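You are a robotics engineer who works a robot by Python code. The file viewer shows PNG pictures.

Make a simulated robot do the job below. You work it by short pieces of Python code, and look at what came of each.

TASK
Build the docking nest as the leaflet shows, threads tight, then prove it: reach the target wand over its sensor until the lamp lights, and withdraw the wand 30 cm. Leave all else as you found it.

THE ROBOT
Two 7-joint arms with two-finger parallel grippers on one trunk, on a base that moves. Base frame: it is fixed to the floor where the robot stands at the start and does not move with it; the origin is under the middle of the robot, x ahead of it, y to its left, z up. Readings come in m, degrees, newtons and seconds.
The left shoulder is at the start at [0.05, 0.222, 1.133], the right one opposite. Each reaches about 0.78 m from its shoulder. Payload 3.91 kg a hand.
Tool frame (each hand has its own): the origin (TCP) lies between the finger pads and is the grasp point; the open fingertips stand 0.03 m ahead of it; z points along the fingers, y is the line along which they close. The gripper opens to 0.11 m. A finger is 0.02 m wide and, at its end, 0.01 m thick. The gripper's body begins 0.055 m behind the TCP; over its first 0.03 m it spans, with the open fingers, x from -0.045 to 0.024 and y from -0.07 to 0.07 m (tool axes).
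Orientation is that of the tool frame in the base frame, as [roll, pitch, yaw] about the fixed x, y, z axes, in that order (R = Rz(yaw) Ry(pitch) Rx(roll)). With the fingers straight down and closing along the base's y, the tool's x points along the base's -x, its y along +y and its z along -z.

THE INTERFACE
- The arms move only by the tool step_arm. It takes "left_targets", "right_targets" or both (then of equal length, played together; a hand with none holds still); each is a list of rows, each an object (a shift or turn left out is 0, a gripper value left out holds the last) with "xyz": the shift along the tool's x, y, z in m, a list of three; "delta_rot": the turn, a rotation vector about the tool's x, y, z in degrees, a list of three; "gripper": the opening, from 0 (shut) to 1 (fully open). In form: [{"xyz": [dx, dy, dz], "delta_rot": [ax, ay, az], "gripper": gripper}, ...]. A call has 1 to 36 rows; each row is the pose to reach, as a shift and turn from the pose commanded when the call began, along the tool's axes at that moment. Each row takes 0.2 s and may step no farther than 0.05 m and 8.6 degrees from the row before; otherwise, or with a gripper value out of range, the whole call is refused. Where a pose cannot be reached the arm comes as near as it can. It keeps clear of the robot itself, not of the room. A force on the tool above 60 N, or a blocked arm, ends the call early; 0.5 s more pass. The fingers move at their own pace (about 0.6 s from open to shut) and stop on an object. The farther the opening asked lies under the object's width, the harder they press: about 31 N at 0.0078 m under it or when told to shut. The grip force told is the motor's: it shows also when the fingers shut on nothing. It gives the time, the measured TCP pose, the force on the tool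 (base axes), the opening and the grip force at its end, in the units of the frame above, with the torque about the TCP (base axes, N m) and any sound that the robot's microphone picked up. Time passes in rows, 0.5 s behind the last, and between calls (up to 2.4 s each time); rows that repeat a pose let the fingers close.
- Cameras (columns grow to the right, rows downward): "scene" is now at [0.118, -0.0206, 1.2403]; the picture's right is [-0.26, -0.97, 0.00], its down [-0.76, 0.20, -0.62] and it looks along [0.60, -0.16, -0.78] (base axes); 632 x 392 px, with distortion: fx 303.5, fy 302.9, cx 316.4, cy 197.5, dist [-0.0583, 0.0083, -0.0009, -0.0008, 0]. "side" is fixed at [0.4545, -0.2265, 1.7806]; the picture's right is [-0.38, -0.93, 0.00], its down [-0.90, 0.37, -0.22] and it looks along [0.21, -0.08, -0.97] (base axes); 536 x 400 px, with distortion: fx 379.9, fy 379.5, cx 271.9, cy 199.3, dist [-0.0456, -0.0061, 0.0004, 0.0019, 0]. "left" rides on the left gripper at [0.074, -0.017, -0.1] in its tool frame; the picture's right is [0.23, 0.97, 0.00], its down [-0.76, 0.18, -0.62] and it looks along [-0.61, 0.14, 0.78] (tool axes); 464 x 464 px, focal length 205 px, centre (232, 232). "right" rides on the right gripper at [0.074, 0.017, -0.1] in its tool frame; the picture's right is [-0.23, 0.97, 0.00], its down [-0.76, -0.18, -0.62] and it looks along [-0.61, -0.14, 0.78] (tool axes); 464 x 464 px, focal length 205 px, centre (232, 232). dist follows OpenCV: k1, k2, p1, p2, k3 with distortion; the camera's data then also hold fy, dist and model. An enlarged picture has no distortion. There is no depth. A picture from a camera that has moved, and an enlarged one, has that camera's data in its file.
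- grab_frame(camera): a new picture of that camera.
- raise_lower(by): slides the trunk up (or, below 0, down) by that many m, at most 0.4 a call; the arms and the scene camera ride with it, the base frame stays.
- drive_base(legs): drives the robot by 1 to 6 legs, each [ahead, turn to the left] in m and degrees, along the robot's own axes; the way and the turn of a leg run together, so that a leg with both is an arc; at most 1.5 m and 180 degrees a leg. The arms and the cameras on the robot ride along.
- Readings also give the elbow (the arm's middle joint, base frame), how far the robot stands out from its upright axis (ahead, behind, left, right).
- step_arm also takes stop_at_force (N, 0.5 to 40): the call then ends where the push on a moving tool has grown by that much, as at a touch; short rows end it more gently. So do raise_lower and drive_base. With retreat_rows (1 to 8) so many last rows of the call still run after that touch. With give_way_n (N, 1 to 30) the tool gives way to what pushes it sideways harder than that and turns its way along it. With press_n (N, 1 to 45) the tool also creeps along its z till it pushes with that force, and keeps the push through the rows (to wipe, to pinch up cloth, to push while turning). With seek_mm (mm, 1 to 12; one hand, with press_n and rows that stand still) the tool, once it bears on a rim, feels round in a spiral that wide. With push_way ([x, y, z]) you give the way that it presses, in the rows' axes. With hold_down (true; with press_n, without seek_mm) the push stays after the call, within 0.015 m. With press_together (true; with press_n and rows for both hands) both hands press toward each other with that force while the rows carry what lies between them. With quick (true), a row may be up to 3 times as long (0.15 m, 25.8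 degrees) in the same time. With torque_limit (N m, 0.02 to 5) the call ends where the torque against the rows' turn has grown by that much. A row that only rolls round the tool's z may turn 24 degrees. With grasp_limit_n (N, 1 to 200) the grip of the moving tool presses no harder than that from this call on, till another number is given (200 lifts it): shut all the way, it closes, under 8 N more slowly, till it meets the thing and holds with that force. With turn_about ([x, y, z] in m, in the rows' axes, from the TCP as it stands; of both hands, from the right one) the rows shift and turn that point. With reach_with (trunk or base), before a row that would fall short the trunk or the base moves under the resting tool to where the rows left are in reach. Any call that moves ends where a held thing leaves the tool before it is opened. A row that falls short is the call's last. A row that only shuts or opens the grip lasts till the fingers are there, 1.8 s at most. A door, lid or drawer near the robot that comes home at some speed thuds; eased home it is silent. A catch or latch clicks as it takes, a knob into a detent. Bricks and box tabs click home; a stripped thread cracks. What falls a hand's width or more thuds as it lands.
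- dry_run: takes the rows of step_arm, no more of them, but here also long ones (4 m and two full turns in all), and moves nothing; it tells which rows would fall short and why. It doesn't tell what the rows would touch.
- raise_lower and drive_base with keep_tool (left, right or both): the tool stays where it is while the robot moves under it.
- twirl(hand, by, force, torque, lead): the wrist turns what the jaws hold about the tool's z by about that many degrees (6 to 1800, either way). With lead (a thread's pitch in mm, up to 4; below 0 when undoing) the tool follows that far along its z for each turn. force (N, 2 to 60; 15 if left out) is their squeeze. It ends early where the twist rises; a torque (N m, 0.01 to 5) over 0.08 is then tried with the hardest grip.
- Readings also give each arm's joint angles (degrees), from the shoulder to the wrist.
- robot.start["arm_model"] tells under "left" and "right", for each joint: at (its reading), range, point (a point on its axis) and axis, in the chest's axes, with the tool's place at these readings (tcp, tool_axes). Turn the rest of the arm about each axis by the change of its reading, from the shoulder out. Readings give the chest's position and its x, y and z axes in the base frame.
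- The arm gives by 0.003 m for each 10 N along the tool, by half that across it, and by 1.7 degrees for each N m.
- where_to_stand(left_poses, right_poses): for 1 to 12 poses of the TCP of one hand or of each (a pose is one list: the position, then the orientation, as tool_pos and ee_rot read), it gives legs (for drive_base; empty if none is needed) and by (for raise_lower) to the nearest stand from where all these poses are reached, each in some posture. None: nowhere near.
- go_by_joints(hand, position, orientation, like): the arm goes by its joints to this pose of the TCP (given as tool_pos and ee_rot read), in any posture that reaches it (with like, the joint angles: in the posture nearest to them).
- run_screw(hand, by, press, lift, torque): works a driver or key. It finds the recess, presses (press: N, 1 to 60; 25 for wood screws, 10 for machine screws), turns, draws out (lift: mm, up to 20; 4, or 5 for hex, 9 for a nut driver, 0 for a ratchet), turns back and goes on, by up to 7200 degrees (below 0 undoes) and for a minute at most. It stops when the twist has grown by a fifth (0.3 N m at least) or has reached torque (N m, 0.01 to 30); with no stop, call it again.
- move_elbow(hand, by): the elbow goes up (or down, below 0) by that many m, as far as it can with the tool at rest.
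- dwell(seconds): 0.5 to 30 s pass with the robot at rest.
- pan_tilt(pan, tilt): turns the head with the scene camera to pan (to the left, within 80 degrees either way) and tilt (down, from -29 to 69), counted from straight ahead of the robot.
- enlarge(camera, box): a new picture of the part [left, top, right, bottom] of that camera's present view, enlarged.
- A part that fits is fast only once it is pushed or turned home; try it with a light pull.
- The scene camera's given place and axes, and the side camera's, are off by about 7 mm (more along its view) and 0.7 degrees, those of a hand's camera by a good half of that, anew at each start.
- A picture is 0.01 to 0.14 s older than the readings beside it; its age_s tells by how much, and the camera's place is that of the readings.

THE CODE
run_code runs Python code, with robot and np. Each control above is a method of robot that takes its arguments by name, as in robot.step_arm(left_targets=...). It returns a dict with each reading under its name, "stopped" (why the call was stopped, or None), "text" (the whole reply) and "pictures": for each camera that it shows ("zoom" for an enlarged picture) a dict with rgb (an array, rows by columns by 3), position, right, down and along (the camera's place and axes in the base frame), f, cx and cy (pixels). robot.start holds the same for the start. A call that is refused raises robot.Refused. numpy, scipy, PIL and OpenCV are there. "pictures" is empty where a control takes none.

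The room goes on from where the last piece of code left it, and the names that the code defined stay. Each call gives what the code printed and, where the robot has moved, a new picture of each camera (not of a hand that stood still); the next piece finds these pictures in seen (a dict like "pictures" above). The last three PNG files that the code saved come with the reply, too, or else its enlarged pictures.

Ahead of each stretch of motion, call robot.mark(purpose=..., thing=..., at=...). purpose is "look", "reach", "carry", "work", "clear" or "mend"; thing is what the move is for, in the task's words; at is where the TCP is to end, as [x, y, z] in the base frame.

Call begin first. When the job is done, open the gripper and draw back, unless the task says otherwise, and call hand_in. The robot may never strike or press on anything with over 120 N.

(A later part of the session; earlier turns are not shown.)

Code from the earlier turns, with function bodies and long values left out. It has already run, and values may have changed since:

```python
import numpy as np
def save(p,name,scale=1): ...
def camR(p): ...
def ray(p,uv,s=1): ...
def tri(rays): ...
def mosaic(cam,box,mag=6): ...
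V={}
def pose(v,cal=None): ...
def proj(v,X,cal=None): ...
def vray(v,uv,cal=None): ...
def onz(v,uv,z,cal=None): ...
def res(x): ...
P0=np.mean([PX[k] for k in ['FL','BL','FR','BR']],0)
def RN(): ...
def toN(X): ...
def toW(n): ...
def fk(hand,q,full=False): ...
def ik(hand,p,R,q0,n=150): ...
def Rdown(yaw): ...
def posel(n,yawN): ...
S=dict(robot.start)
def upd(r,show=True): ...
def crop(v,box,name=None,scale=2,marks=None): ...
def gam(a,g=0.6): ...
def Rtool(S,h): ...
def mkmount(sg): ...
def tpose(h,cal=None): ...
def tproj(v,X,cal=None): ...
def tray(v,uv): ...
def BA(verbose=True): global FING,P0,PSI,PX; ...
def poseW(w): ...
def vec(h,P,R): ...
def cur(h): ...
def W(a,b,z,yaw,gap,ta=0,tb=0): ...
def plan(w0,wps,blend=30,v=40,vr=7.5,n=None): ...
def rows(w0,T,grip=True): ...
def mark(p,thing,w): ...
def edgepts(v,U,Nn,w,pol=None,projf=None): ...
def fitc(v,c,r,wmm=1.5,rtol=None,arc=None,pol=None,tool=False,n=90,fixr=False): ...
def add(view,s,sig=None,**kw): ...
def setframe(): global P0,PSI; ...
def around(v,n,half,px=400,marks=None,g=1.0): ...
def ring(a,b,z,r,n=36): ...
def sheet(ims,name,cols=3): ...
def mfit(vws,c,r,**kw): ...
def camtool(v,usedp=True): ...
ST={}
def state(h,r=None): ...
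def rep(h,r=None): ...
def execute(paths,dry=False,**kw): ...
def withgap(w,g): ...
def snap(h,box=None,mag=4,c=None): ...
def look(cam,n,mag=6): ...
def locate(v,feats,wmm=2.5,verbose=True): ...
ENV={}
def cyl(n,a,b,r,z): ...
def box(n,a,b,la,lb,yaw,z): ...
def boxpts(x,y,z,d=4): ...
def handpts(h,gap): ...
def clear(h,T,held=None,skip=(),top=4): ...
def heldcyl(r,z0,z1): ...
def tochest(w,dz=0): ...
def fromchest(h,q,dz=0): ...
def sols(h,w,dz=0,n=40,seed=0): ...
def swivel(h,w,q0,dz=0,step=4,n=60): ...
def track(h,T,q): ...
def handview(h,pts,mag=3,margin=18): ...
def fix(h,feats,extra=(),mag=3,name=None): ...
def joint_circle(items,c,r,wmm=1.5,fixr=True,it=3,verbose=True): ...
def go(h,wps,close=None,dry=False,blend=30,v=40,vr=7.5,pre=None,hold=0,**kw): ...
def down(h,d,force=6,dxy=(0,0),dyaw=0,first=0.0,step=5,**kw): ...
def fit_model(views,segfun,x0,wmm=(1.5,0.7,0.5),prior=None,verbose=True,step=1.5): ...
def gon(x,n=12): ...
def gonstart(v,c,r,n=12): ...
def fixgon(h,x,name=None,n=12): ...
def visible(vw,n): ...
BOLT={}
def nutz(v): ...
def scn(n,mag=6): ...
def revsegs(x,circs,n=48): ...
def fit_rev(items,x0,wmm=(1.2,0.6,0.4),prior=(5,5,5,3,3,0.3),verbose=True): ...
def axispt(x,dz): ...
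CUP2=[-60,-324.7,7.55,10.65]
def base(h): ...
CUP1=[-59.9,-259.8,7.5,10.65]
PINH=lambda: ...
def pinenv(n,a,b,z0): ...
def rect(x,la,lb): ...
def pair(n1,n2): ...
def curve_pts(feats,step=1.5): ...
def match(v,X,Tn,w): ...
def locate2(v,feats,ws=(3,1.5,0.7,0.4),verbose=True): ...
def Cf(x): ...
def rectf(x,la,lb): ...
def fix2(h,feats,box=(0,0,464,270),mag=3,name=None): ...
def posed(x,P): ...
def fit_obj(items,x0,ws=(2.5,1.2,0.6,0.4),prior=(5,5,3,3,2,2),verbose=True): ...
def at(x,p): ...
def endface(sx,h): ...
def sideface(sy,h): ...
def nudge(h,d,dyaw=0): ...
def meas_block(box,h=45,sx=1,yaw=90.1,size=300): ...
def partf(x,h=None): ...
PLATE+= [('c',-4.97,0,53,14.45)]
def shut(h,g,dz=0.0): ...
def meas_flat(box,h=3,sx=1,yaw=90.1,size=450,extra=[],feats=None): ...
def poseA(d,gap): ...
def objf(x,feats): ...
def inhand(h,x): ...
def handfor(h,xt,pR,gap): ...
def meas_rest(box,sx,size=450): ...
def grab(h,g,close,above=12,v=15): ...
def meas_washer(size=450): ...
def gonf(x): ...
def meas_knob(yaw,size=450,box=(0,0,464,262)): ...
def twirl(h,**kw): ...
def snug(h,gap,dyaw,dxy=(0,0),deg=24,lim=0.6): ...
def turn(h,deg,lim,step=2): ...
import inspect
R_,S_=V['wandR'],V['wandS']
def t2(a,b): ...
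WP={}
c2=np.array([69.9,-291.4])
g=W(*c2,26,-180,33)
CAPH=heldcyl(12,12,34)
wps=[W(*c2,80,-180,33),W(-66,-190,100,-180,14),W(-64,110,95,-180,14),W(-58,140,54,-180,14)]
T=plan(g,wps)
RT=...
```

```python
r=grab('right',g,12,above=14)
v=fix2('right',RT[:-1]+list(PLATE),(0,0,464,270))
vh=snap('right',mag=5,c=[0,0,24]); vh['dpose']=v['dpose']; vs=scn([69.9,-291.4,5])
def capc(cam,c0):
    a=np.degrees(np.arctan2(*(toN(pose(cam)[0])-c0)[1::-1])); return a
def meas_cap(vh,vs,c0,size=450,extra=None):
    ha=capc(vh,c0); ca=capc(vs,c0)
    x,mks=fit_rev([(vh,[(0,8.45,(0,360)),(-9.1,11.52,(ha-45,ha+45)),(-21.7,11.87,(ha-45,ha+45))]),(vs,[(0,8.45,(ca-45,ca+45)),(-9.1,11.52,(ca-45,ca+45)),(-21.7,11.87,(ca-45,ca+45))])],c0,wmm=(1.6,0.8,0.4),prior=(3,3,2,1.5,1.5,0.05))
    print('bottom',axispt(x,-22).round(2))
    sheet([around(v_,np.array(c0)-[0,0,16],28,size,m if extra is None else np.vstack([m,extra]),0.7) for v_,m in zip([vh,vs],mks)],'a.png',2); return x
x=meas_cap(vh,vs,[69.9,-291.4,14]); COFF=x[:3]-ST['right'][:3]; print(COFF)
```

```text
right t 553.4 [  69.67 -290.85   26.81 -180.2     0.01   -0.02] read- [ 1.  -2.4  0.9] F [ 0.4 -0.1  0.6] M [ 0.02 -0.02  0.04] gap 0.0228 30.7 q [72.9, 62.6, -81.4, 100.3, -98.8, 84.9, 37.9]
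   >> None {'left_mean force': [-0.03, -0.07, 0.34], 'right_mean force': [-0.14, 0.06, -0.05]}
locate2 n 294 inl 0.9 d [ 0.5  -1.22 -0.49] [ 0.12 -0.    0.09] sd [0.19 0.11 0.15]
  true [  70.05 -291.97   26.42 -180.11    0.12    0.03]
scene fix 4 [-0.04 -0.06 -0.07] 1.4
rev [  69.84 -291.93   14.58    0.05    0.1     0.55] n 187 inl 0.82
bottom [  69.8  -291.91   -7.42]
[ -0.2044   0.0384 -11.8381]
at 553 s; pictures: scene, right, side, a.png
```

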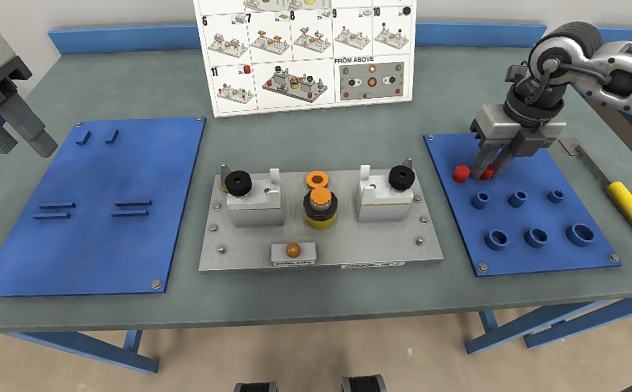

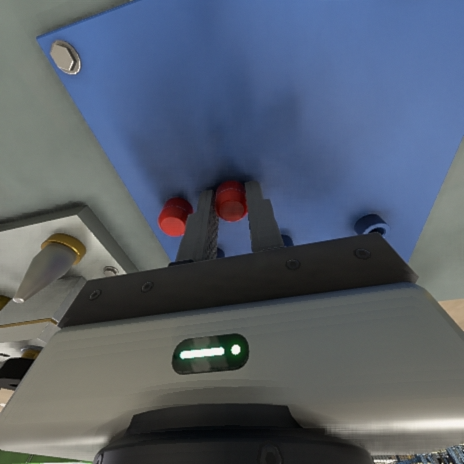

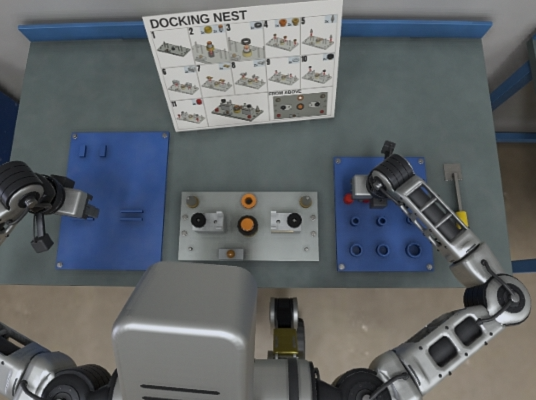

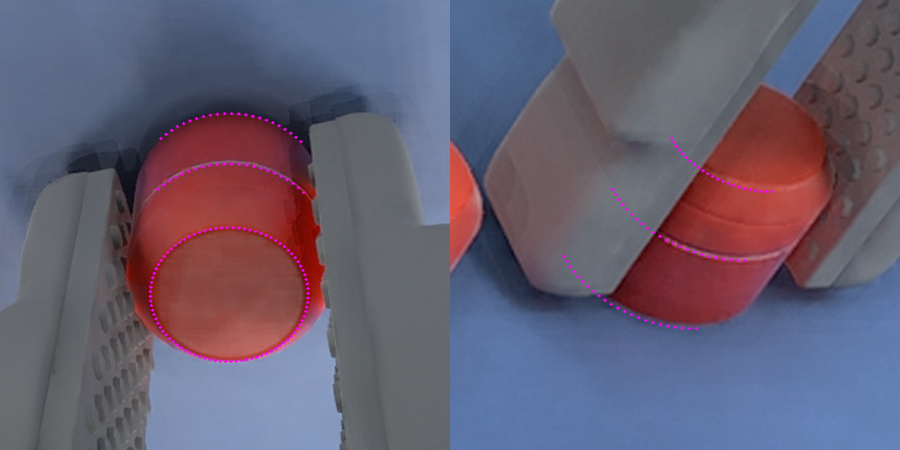

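```python
COFF=np.array([-0.2,0.0,-12.4]); ENV.pop('cap2',None)
mark('carry','red cap',W(-58,140,34.4,-180,12))
wps=[W(70,-292,80,-180,12),W(-66,-190,100,-180,12),W(-62,135,98,-180,12),W(-58.5,140,55,-180,12)]
clear('right',plan(base('right'),wps,blend=[25,50,35]),held=CAPH,skip=('trayR',))
r=go('right',wps,blend=[25,50,35])
def mcap(sb):
    v=fix2('right',list(PLATE),(0,0,464,270)); vh=snap('right',mag=4,c=[0,0,32]); vh['dpose']=v['dpose']; c0=ST['right'][:3]+COFF; vs=scn(c0-[0,0,16])
    return meas_cap(vh,vs,c0,extra=np.vstack([ring(-58,sb,0,4,16),ring(-58,sb,12,2.8,12)]))
x=mcap(140)
```

```text
clear: [(('held', 'pegL'), 8.1), (('finger', 'pegL'), 12.2), (('finger', 'cap1'), 16.3), (('held', 'table'), 19.0)]
right t 557.2 [ -55.95  138.49   56.11 -180.17   -0.07   -0.08] read- [0.6 1.  0.3] F [-0.3  0.7  0.7] M [ 0.01  0.   -0.01] gap 0.0228 31.2 q [80.6, -5.6, -89.1, 94.0, -99.2, 92.4, 99.7]
locate2 n 277 inl 0.78 d [ 0.78  1.4  -0.  ] [0.01 0.   0.02] sd [0.19 0.13 0.16]
  true [ -55.19  139.88   56.12 -180.15   -0.06   -0.07]
scene fix 2 [-0.6   0.33  0.69] 1.5
rev [-55.25 139.86  44.43   0.     0.54   0.52] n 201 inl 0.83
bottom [-55.46 139.86  22.43]
at 557 s; pictures: scene, right, side, a.png
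```

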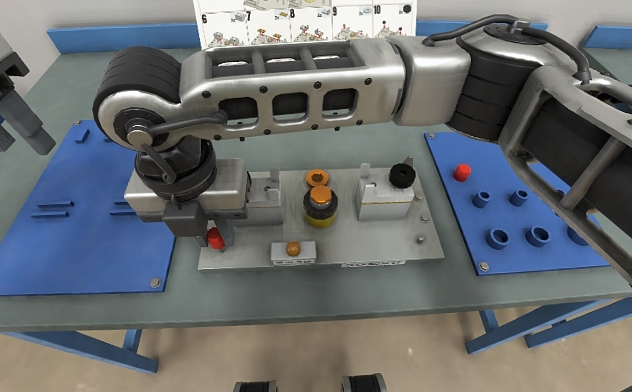

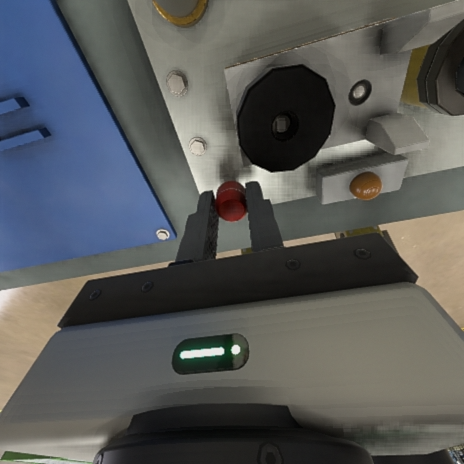

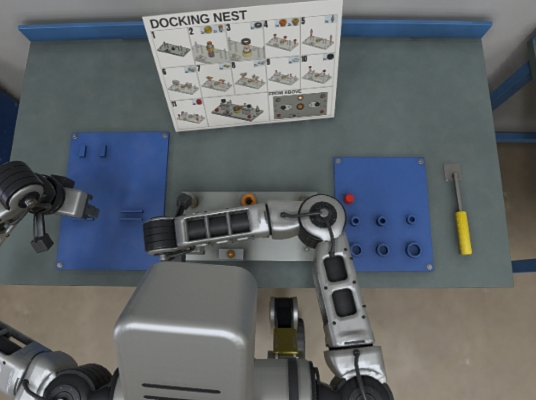

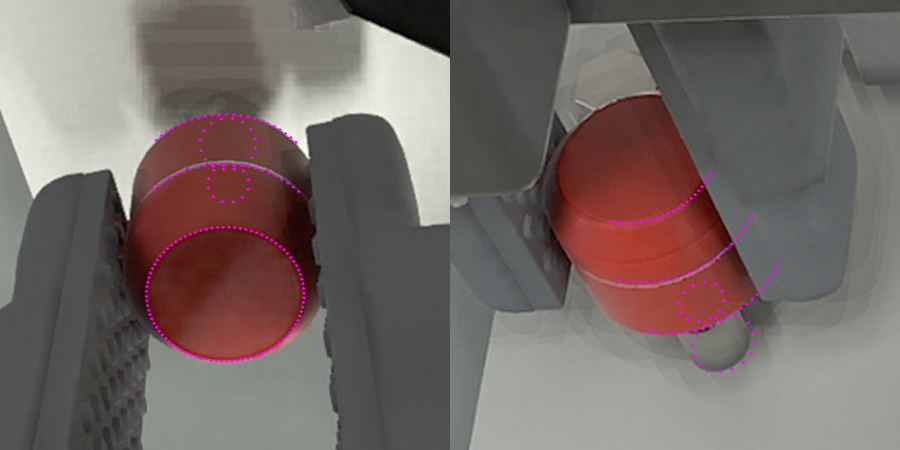

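```python
nudge('right',(-2.6,0.1,-6.0)); x=mcap(140)
```

```text
right t 557.8 [ -57.96  139.44   47.77 -180.18    0.     -0.05] read- [ 0.1 -0.4  3.1] F [-0.2 -0.5 -0.4] M [-0.01 -0.03  0.  ] gap 0.0228 31.1 q [80.1, -5.6, -89.7, 94.3, -99.7, 91.9, 100.0]
locate2 n 261 inl 0.83 d [0.36 0.54 2.89] [-0.03  0.01  0.09] sd [0.18 0.13 0.14]
  true [ -57.63  139.81   50.66 -180.1    -0.03   -0.05]
scene fix 2 [-0.3   0.24  0.27] 0.3
rev [-57.71 139.8   38.96   0.     0.27   0.53] n 195 inl 0.91
bottom [-57.82 139.8   16.96]
at 558 s; pictures: scene, right, side, a.png
```

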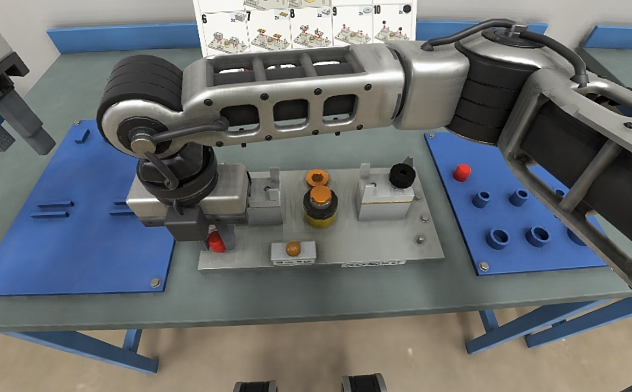

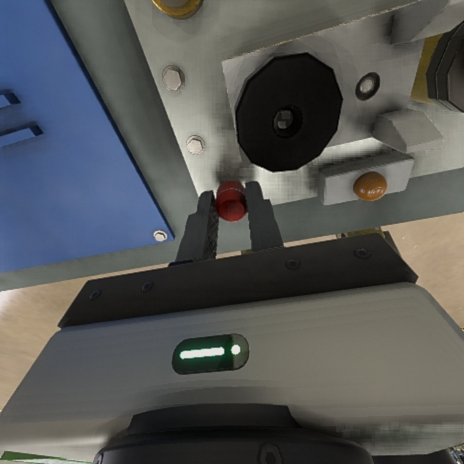

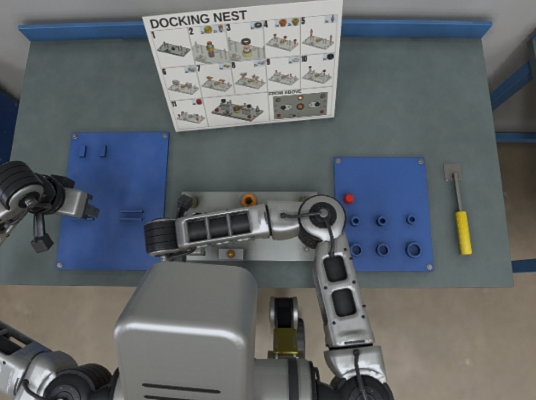

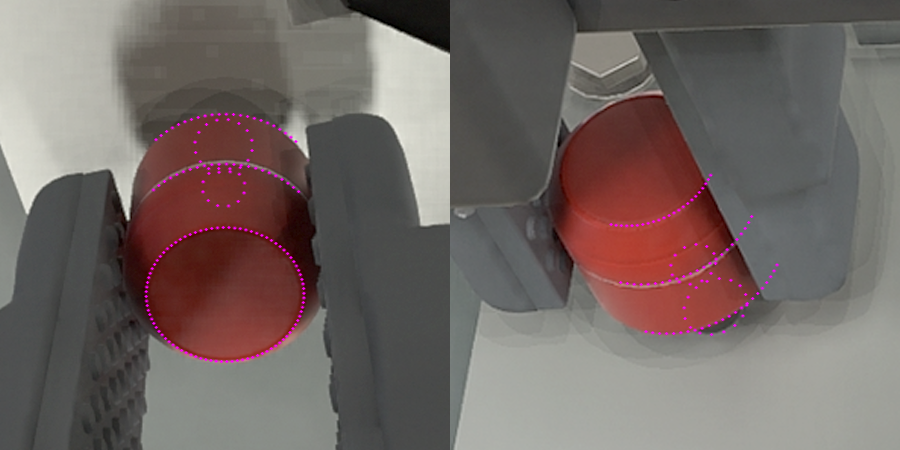

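```python
r=down('right',16.3+3,10,step=4); x=mcap(140)
```

```text
right t 559.0 [ -58.18  140.09   33.16 -180.13    0.04   -0.22] read- [ 0.5 -1.4  2. ] F [ 0.9 -0.5  9. ] M [-0.05 -0.04  0.  ] gap 0.0228 31.1 q [78.7, -5.6, -91.4, 93.8, -101.4, 90.4, 99.8]
   >> None {'heard': 'snap'}
locate2 n 258 inl 0.81 d [ 0.02 -0.3   1.81] [ 0.   -0.04 -0.01] sd [0.17 0.12 0.14]
  true [ -58.09  139.84   34.94 -180.14    0.06   -0.25]
scene fix 2 [-0.25  0.21  0.24] 0.4
rev [-57.98 139.83  23.55   0.25   0.11   0.53] n 197 inl 0.89
bottom [-58.02 139.93   1.55]
at 559 s; pictures: scene, right, side, a.png
```

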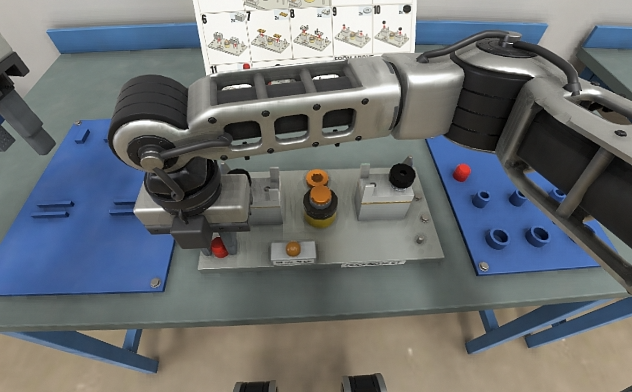

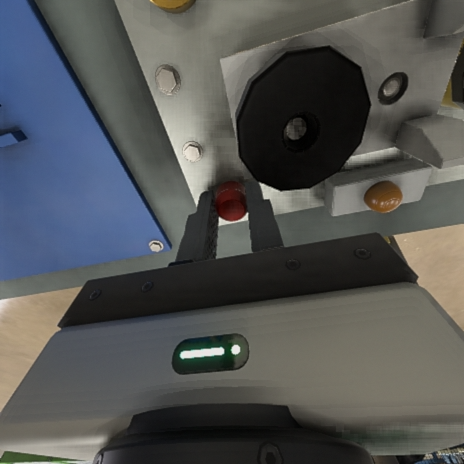

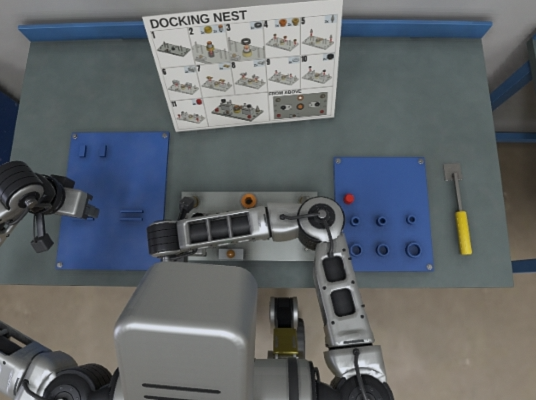

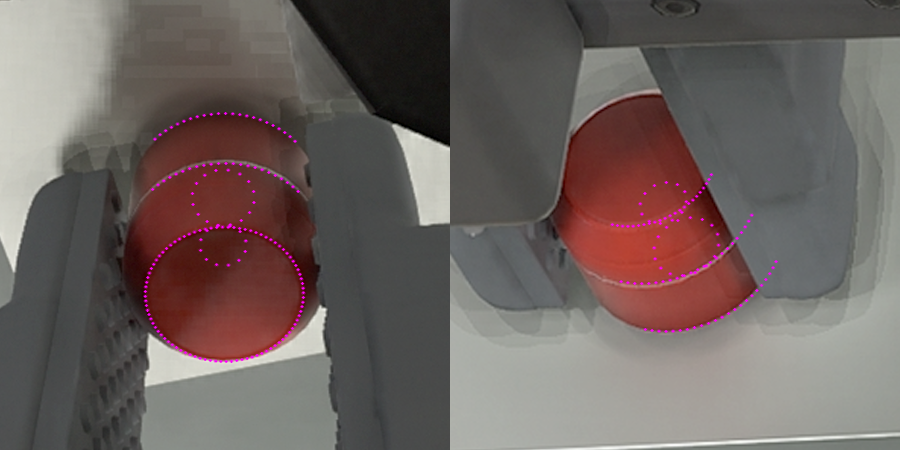

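```python
mark('work','red cap',W(-58,140,34.4,-180,12))
r=down('right',4,10,step=2); x=mcap(140)
```

```text
right t 560.2 [ -58.08  140.11   33.18 -180.12   -0.01   -0.11] read- [ 0.5 -1.4  2. ] F [-0.6 -0.2  1.2] M [-0.   -0.04  0.01] gap 0.0228 31.5 q [78.7, -5.6, -91.4, 93.8, -101.2, 90.4, 99.8]
   >> stopped in row 2 (right hand): the force on the tool changed by as much as was asked; the commanded pose now lies on the row's line, as far along as the tool got {'stopped in row 2 (right hand)': "the force on the tool changed by as much as was asked; the commanded pose now lies on the row's line, as far along as the tool got"}
locate2 n 255 inl 0.83 d [ 0.06 -0.33  1.76] [ 0.02 -0.03 -0.01] sd [0.17 0.12 0.13]
  true [ -57.99  139.86   34.93 -180.14    0.02   -0.13]
scene fix 2 [-0.27  0.17  0.25] 0.2
rev [-57.91 139.84  23.52   0.22   0.19   0.53] n 196 inl 0.89
bottom [-57.99 139.92   1.52]
at 560 s; pictures: scene, side, a.png
```

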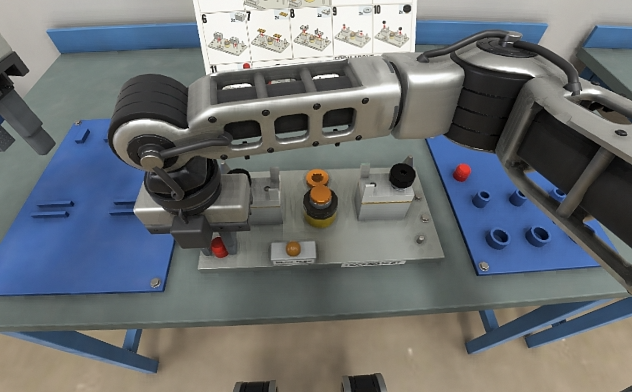

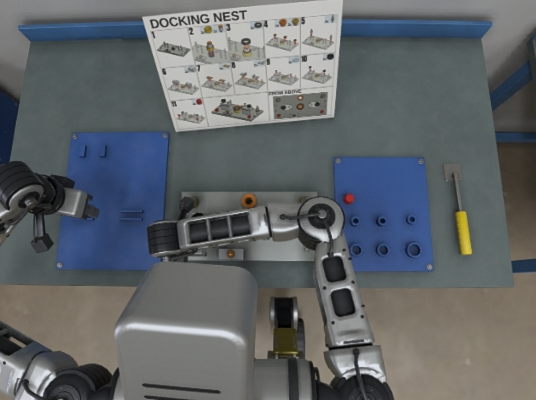

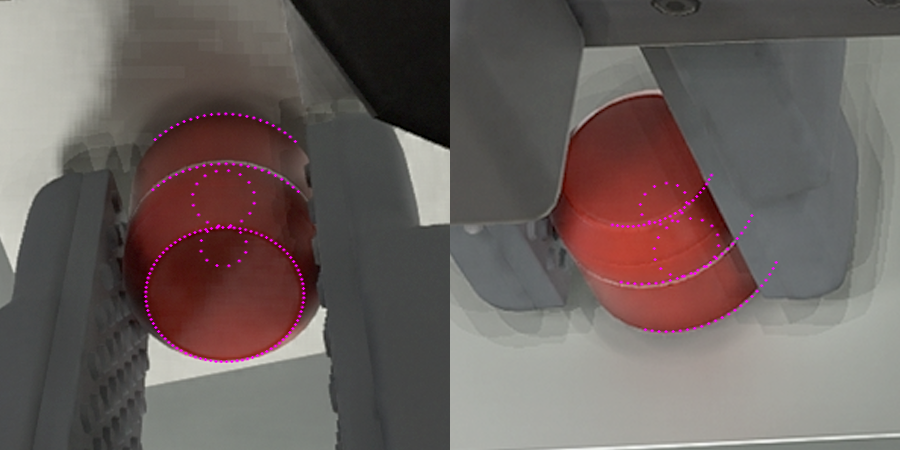

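```python
cyl('capL',-58,140,12,23); c1=np.array([66.4,-246.8]); g=W(*c1,26,-180,33)
wps=[W(-60,140,98,-180,33),W(-66,-190,102,-180,33),W(69,-246,95,-180,33),W(69,-246,53,-180,33)]
clear('right',plan(withgap(base('right'),33),wps,blend=[30,50,30]),skip=('capL','plate','pegL'),top=6)
mark('reach','red cap',g); r=go('right',wps,pre=33,blend=[30,50,30])
v=fix2('right',RT[:-1]+list(PLATE),(0,0,464,270))
vs=scn([-58,140,10]); ca=capc(vs,np.array([-58,140,22.]))
for z0 in (22,23):
    x,mks=fit_rev([(vs,[(0,8.45,(ca-80,ca+80)),(-9.1,11.52,(ca-70,ca+70)),(-21.7,11.87,(ca-70,ca+70))])],[-58,140,z0],wmm=(1.0,0.6,0.4),prior=(0.02,0.02,3,0.1,0.1,0.02))
sheet([around(vs,[-58,140,10],22,500,None,0.8),around(vs,[-58,140,10],22,500,mks[0],0.8)],'a.png',2)
```

```text
clear: [(('finger', 'cap1'), 9.7), (('body', 'hornL'), 20.0), (('body', 'knobL'), 22.9), (('finger', 'pbFL'), 24.0), (('finger', 'stackL'), 26.3), (('finger', 'hornL'), 28.9)]
right t 564.3 [  68.07 -248.23   52.28 -180.09   -0.04   -0.03] read- [-1.1  1.2  1.4] F [ 0.4 -0.3  0.6] M [ 0.01  0.01 -0.02] gap 0.0324 0.0 q [75.3, 58.0, -79.9, 104.2, -98.0, 89.5, 45.8]
locate2 n 461 inl 0.91 d [-0.3   1.49  0.05] [ 0.21 -0.04 -0.01] sd [0.16 0.09 0.1 ]
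  true [  67.69 -246.33   52.44 -180.1     0.17    0.01]
scene fix 3 [-0.03 -0.02 -0.11] 1.4
rev [-58.   140.    22.33  -0.33  -0.     0.  ] n 116 inl 0.97
rev [-58.   140.    22.33  -0.33  -0.     0.  ] n 116 inl 0.97
at 564 s; pictures: scene, right, side, a.png
```

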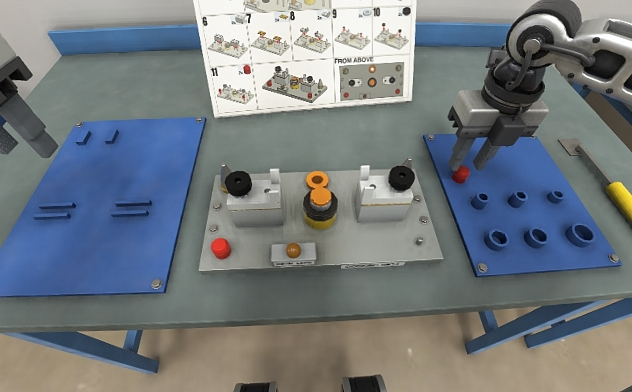

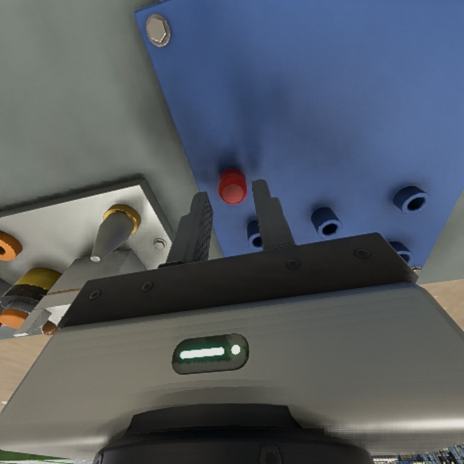

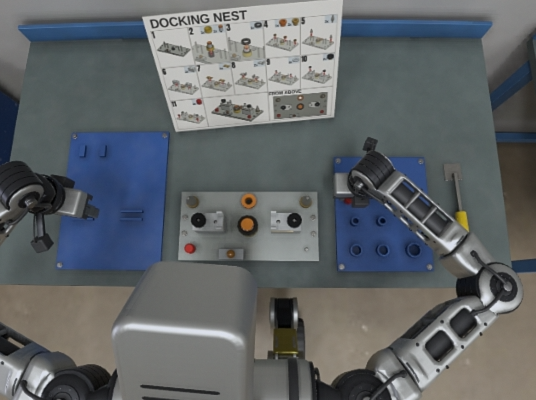

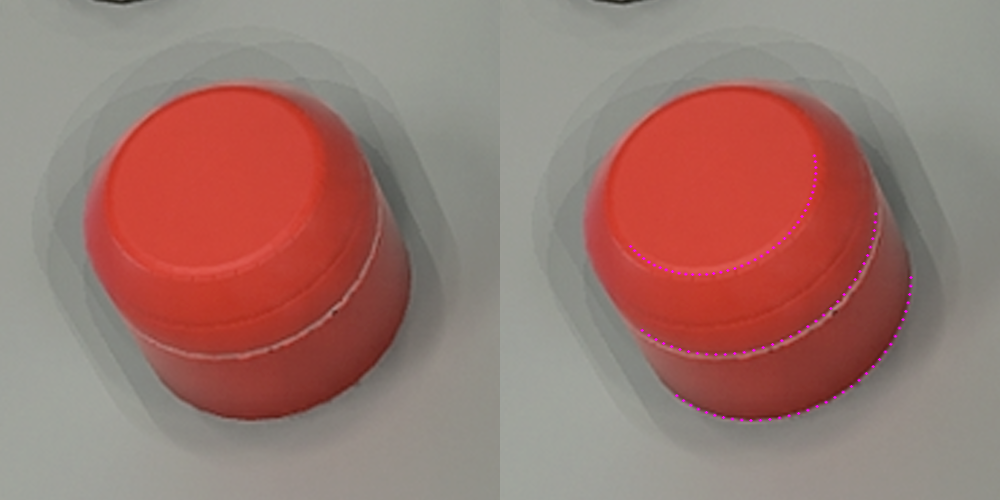

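```python
r=grab('right',g,12,above=14)
v=fix2('right',RT[:-2]+list(PLATE),(0,0,464,270)); vh=snap('right',mag=5,c=[0,0,24]); vh['dpose']=v['dpose']; vs=scn([*c1,5])
x=meas_cap(vh,vs,[*c1,14]); COFF=np.r_[x[:2],14]-ST['right'][:3]; print(COFF, S['right_finger_gap'])
assert 0.021<S['right_finger_gap']<0.025 and np.hypot(*COFF[:2])<2.5
ENV.pop('cap1',None); t=np.array([-58,-140])-COFF[:2]
mark('carry','red cap',W(*t,34.4,-180,12))
wps=[W(*c1,82,-180,12),W(t[0]-6,t[1]-12,88,-180,12),W(t[0]-2.2,t[1],53,-180,12)]
clear('right',plan(base('right'),wps,blend=[30,30]),held=CAPH,skip=('trayR',),top=6)
r=go('right',wps,blend=[30,30]); x=mcap(-140)
```

```text
right t 565.9 [  65.14 -246.29   26.06 -180.17    0.09   -0.16] read- [ 1.5 -0.5  0.1] F [0.7 0.3 0.6] M [0.03 0.01 0.01] gap 0.0231 30.8 q [72.3, 57.9, -81.2, 103.8, -100.6, 86.1, 45.8]
   >> None {'left_mean force': [-0.02, -0.06, -0.28], 'right_mean force': [0.19, -0.07, -0.09]}
locate2 n 252 inl 0.93 d [-0.07 -0.31 -0.32] [-0.02  0.01  0.02] sd [0.18 0.15 0.16]
  true [  65.06 -246.66   25.74 -180.15    0.07   -0.15]
scene fix 3 [-0.03 -0.01 -0.1 ] 1.4
rev [  66.33 -246.34   14.98   -1.06   -0.44    0.41] n 190 inl 0.64
bottom [  66.5  -246.75   -7.02]
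[  1.2736   0.321  -11.7397] 0.0231
clear: [(('held', 'pegR'), 6.0), (('finger', 'pegR'), 10.1), (('held', 'table'), 17.2), (('held', 'plate'), 19.0), (('finger', 'table'), 21.2), (('finger', 'plate'), 23.0)]
right t 568.1 [ -60.92 -139.4    51.26 -180.23    0.     -0.05] read- [ 1.4 -0.8  0.1] F [ 0.   0.4 -0.5] M [-0.01 -0.    0.  ] gap 0.0231 31.3 q [72.2, 52.4, -82.3, 133.5, -102.3, 92.7, 80.4]
locate2 n 282 inl 0.87 d [ 0.42 -0.16  0.75] [-0.01  0.01  0.08] sd [0.17 0.14 0.13]
  true [ -60.53 -139.69   52.01 -180.16   -0.01   -0.05]
scene fix 2 [-0.16 -0.14  0.14] 0.3
rev [ -59.16 -139.73   41.41    0.18    0.27    0.5 ] n 184 inl 0.89
bottom [ -59.26 -139.66   19.41]
at 568 s; pictures: scene, right, side, a.png
```

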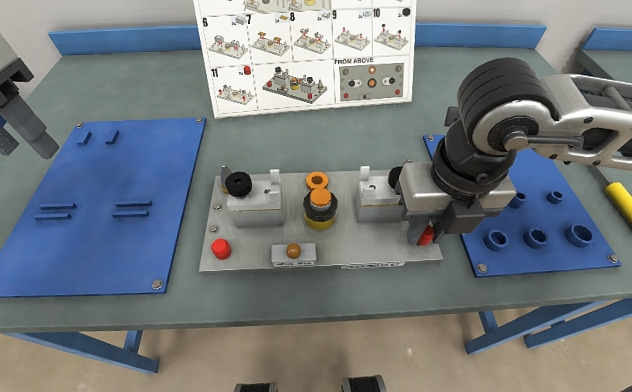

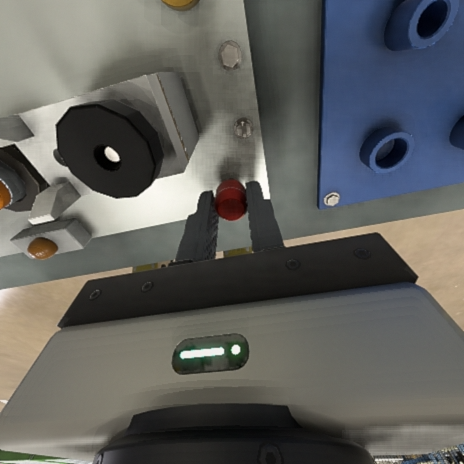

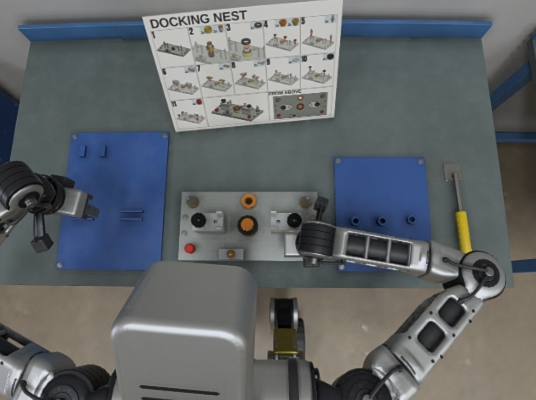

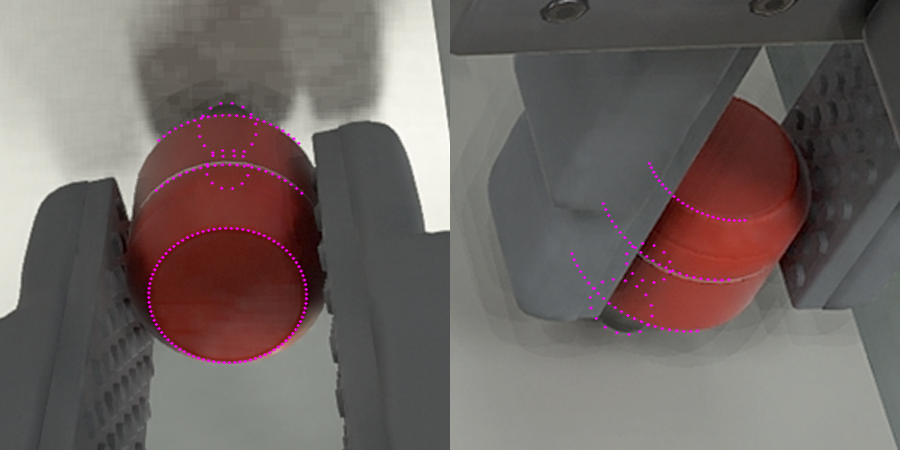

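```python
nudge('right',(1.2,-0.3,-3.0)); x=mcap(-140)
```

```text
right t 568.6 [ -59.8  -138.73   48.85 -180.13    0.03   -0.15] read- [ 2.6 -1.5  1.2] F [-0.5  0.1 -1.4] M [ 0.01 -0.01  0.01] gap 0.0231 31.1 q [71.9, 52.3, -82.4, 133.1, -102.8, 92.4, 80.0]
locate2 n 270 inl 0.87 d [ 0.63 -0.99  0.61] [-0.07 -0.01  0.03] sd [0.17 0.16 0.14]
  true [ -59.09 -139.88   49.39 -180.1    -0.03   -0.19]
scene fix 2 [-0.12 -0.09  0.14] 0.1
rev [ -57.62 -139.93   38.93    0.22    0.21    0.49] n 185 inl 0.9
bottom [ -57.7  -139.85   16.93]
at 569 s; pictures: scene, side, a.png
```

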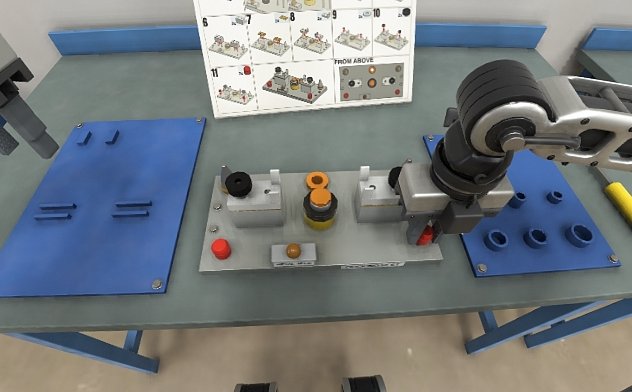

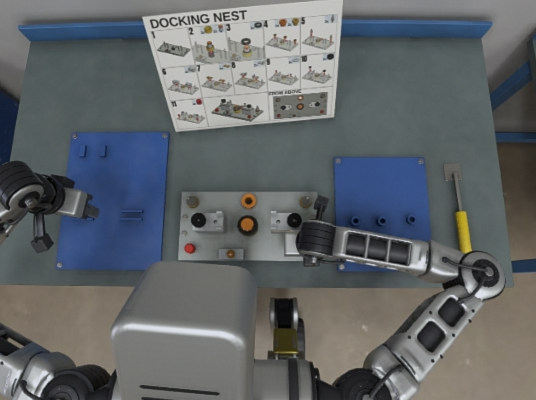

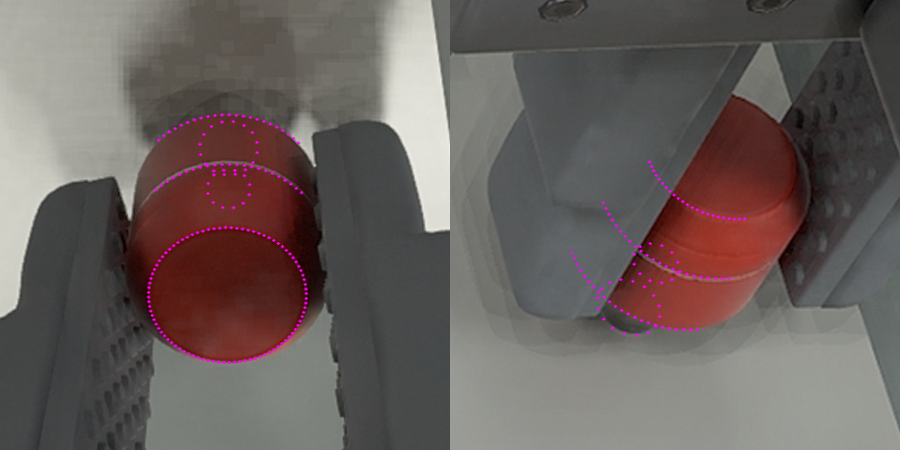

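```python
mark('work','red cap',W(-59.3,-140,33.2,-180,12))
r=down('right',16+6,16,step=4); x=mcap(-140)
```

```text
right t 570.1 [ -60.26 -139.82   31.59 -180.18    0.04   -0.27] read- [ 1.8 -0.4  2.9] F [-0.1  1.2 14.7] M [-0.04  0.11 -0.04] gap 0.0231 30.5 q [69.8, 52.4, -83.8, 132.4, -105.9, 90.8, 79.5]
   >> None {'heard': 'snap'}
locate2 n 254 inl 0.85 d [ 0.92 -0.03  2.36] [-0.01  0.03  0.07] sd [0.15 0.14 0.14]
  true [ -59.4  -139.98   33.97 -180.11    0.02   -0.25]
scene fix 2 [-0.14 -0.23  0.17] 0.4
rev [ -58.   -139.99   23.41    0.03    0.1     0.54] n 185 inl 0.88
bottom [ -58.03 -139.98    1.41]
at 570 s; pictures: scene, right, side, a.png
```

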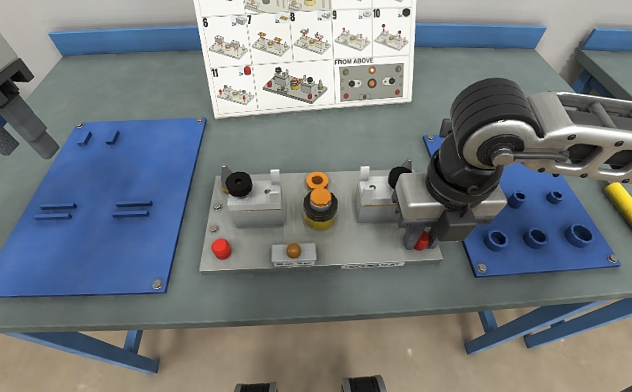

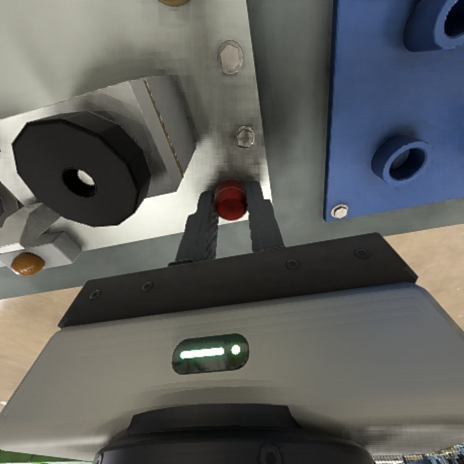

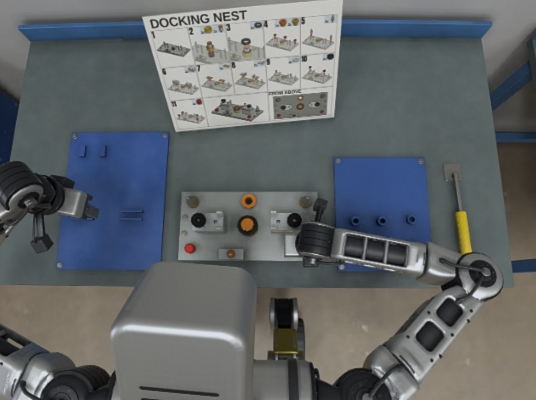

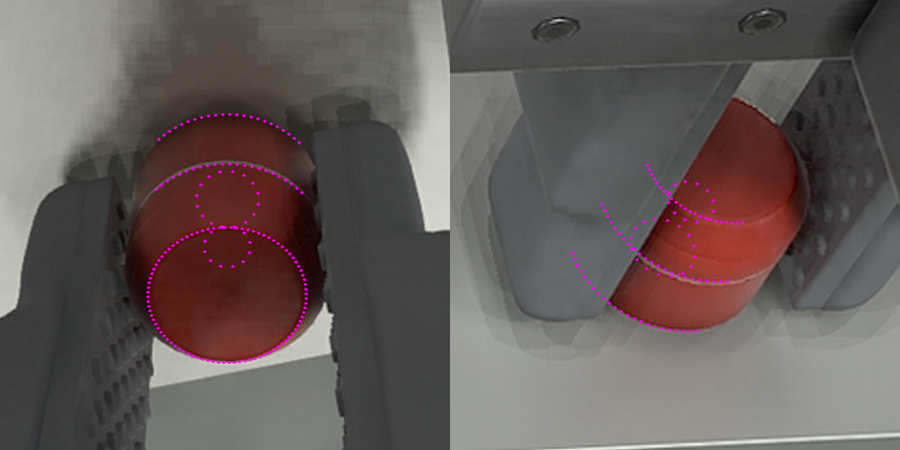

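```python
cyl('capR',-58,-140,12,23)
print('scene cam',toN(pose(vs)[0]).round(0))
gw=W(14,-527.6,17,-177.6,42)
wps=[W(-59.4,-140,85,-180,36),W(17,-527,90,-177.6,42),W(17,-527,56,-177.6,42)]
clear('right',plan(withgap(base('right'),33),wps,blend=[30,30]),skip=('capR','plate','pegR'),top=6)
go('right',wps+[gw,W(14,-527,150,-177.6,42),W(-135,0,150,-180,42),W(-135,0,88,-180,42)],dry=True)
mark('reach','target wand',gw); r=go('right',wps,pre=33,blend=[30,30])
v=fix2('right',[Cf(BOLT['tRBR']),Cf(BOLT['tRFR']),Cf(BOLT['tRBL']),Cf(CUP2),Cf(CUP1)],(0,0,464,270)); save(v,'a.png')
```

```text
scene cam [-253.   26.  389.]
clear: [(('body', 'hornR'), 17.5), (('body', 'knobR'), 20.7), (('finger', 'pbFR'), 23.0), (('finger', 'stackR'), 25.2), (('finger', 'table'), 26.4), (('finger', 'knobR'), 28.8)]
33 rows every row is in reach
right t 574.2 [  14.62 -528.59   51.56 -177.63    0.      0.1 ] read- [ 1.4 -0.5  1.9] F [-0.3 -0.4  0.1] M [-0.01 -0.    0.03] gap 0.0411 0.1 q [66.2, 83.8, -72.4, 80.5, -91.5, 83.8, -5.8]
code72:31: RuntimeWarning: Mean of empty slice.
  if verbose: print('locate2 n',len(I),'inl',(np.abs(s.fun[:-6])<0.6).mean().round(2),'d',(x[:3]@RN()*1000).round(2),np.degrees(x[3:]).round(2),'sd',(sd[:3]*1000).round(2))
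numpy/_core/_methods.py:144: RuntimeWarning: invalid value encountered in scalar divide
  ret = ret.dtype.type(ret / rcount)
locate2 n 0 inl nan d [0. 0. 0.] [0. 0. 0.] sd [1.2 1.2 1.2]
  true [  14.62 -528.59   51.56 -177.63    0.      0.1 ]
at 574 s; pictures: scene, right, side, a.png
```

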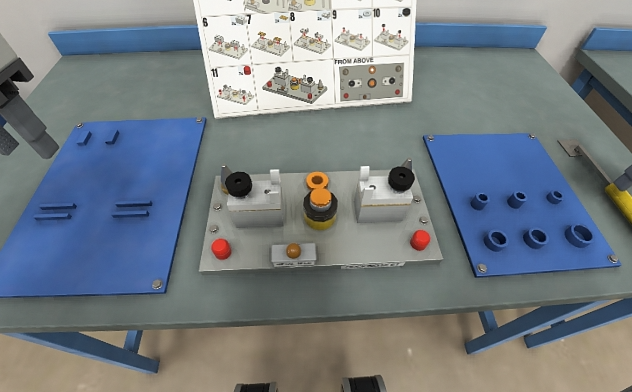

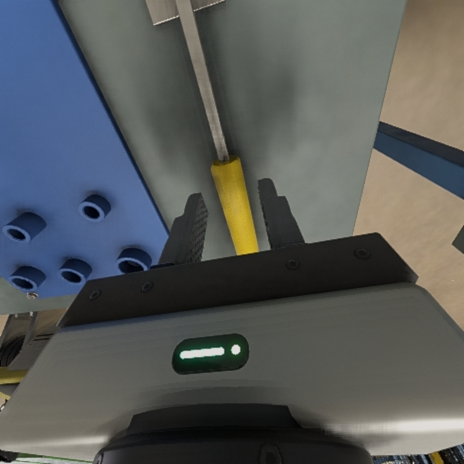

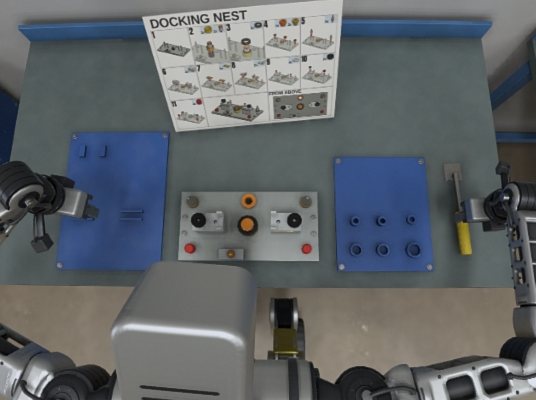

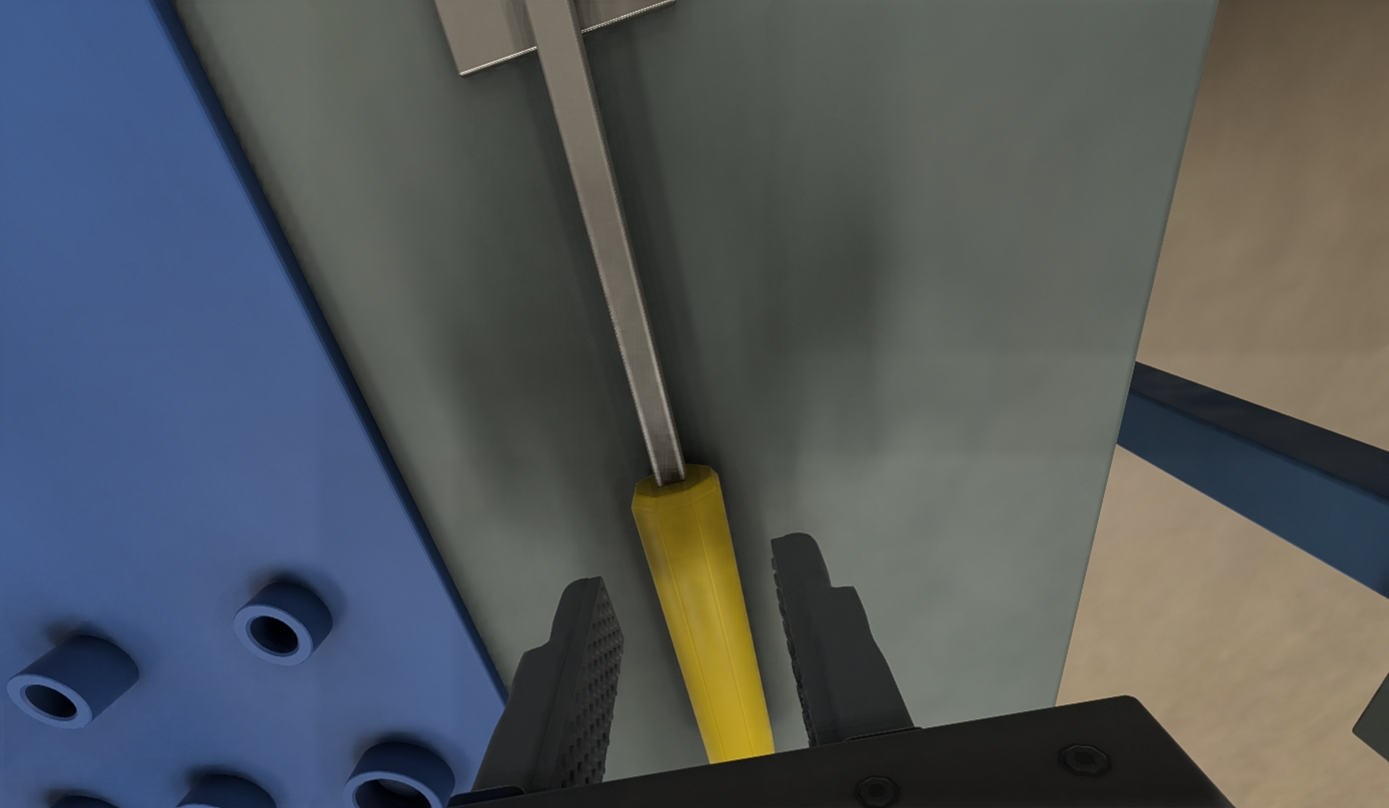

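```python
vw=V['h']; V['wandH']=vw
def oz(v,uv,z): return toN(onz(v,np.array(uv,float),P0[2]+z/1000)).round(1)
print('NL',oz(vw,[[462,73]],-13.4),'NR~',oz(vw,[[676,2]],-13.4))
print('shaft',oz(vw,[[660,485],[686,479],[538,48],[581,33]],1))
print('handle',oz(vw,[[632,508],[722,492],[708,762],[775,752]],-3))
for nm,a,b in [('NL',(146,379),(462,73)),('shL',(247,870),(660,485)),('shR',(288,862),(686,479))]:
    X,e=tri([vray(R_,np.array(a,float)),vray(vw,np.array(b,float))]); print(nm,toN(X).round(1),e)
m=mosaic('scene',[190,150,450,280],5); save(m,'a.png')
m2=mosaic('side',[170,185,330,270],6); save(m2,'b.png')
m3=mosaic('side',[140,0,345,135],6); save(m3,'c.png')
```

```text
NL [[ 118.8 -501.8  -13.4]] NR~ [[ 120.2 -545.6  -13.4]]
shaft [[  35.8 -523.9    1. ]
 [  36.1 -530.9    1. ]
 [ 116.9 -519.9    1. ]
 [ 117.2 -528.     1. ]]
handle [[  29.7 -514.5   -3. ]
 [  29.4 -539.4   -3. ]
 [ -70.2 -518.    -3. ]
 [ -69.8 -543.1   -3. ]]
NL [ 119.3 -501.4  -15.1] [np.float64(0.2), np.float64(0.2)]
shL [  35.1 -523.6   -1.6] [np.float64(0.2), np.float64(0.2)]
shR [  35.5 -530.8   -0.4] [np.float64(0.0), np.float64(0.0)]
at 574 s; pictures: a.png, b.png, c.png
```

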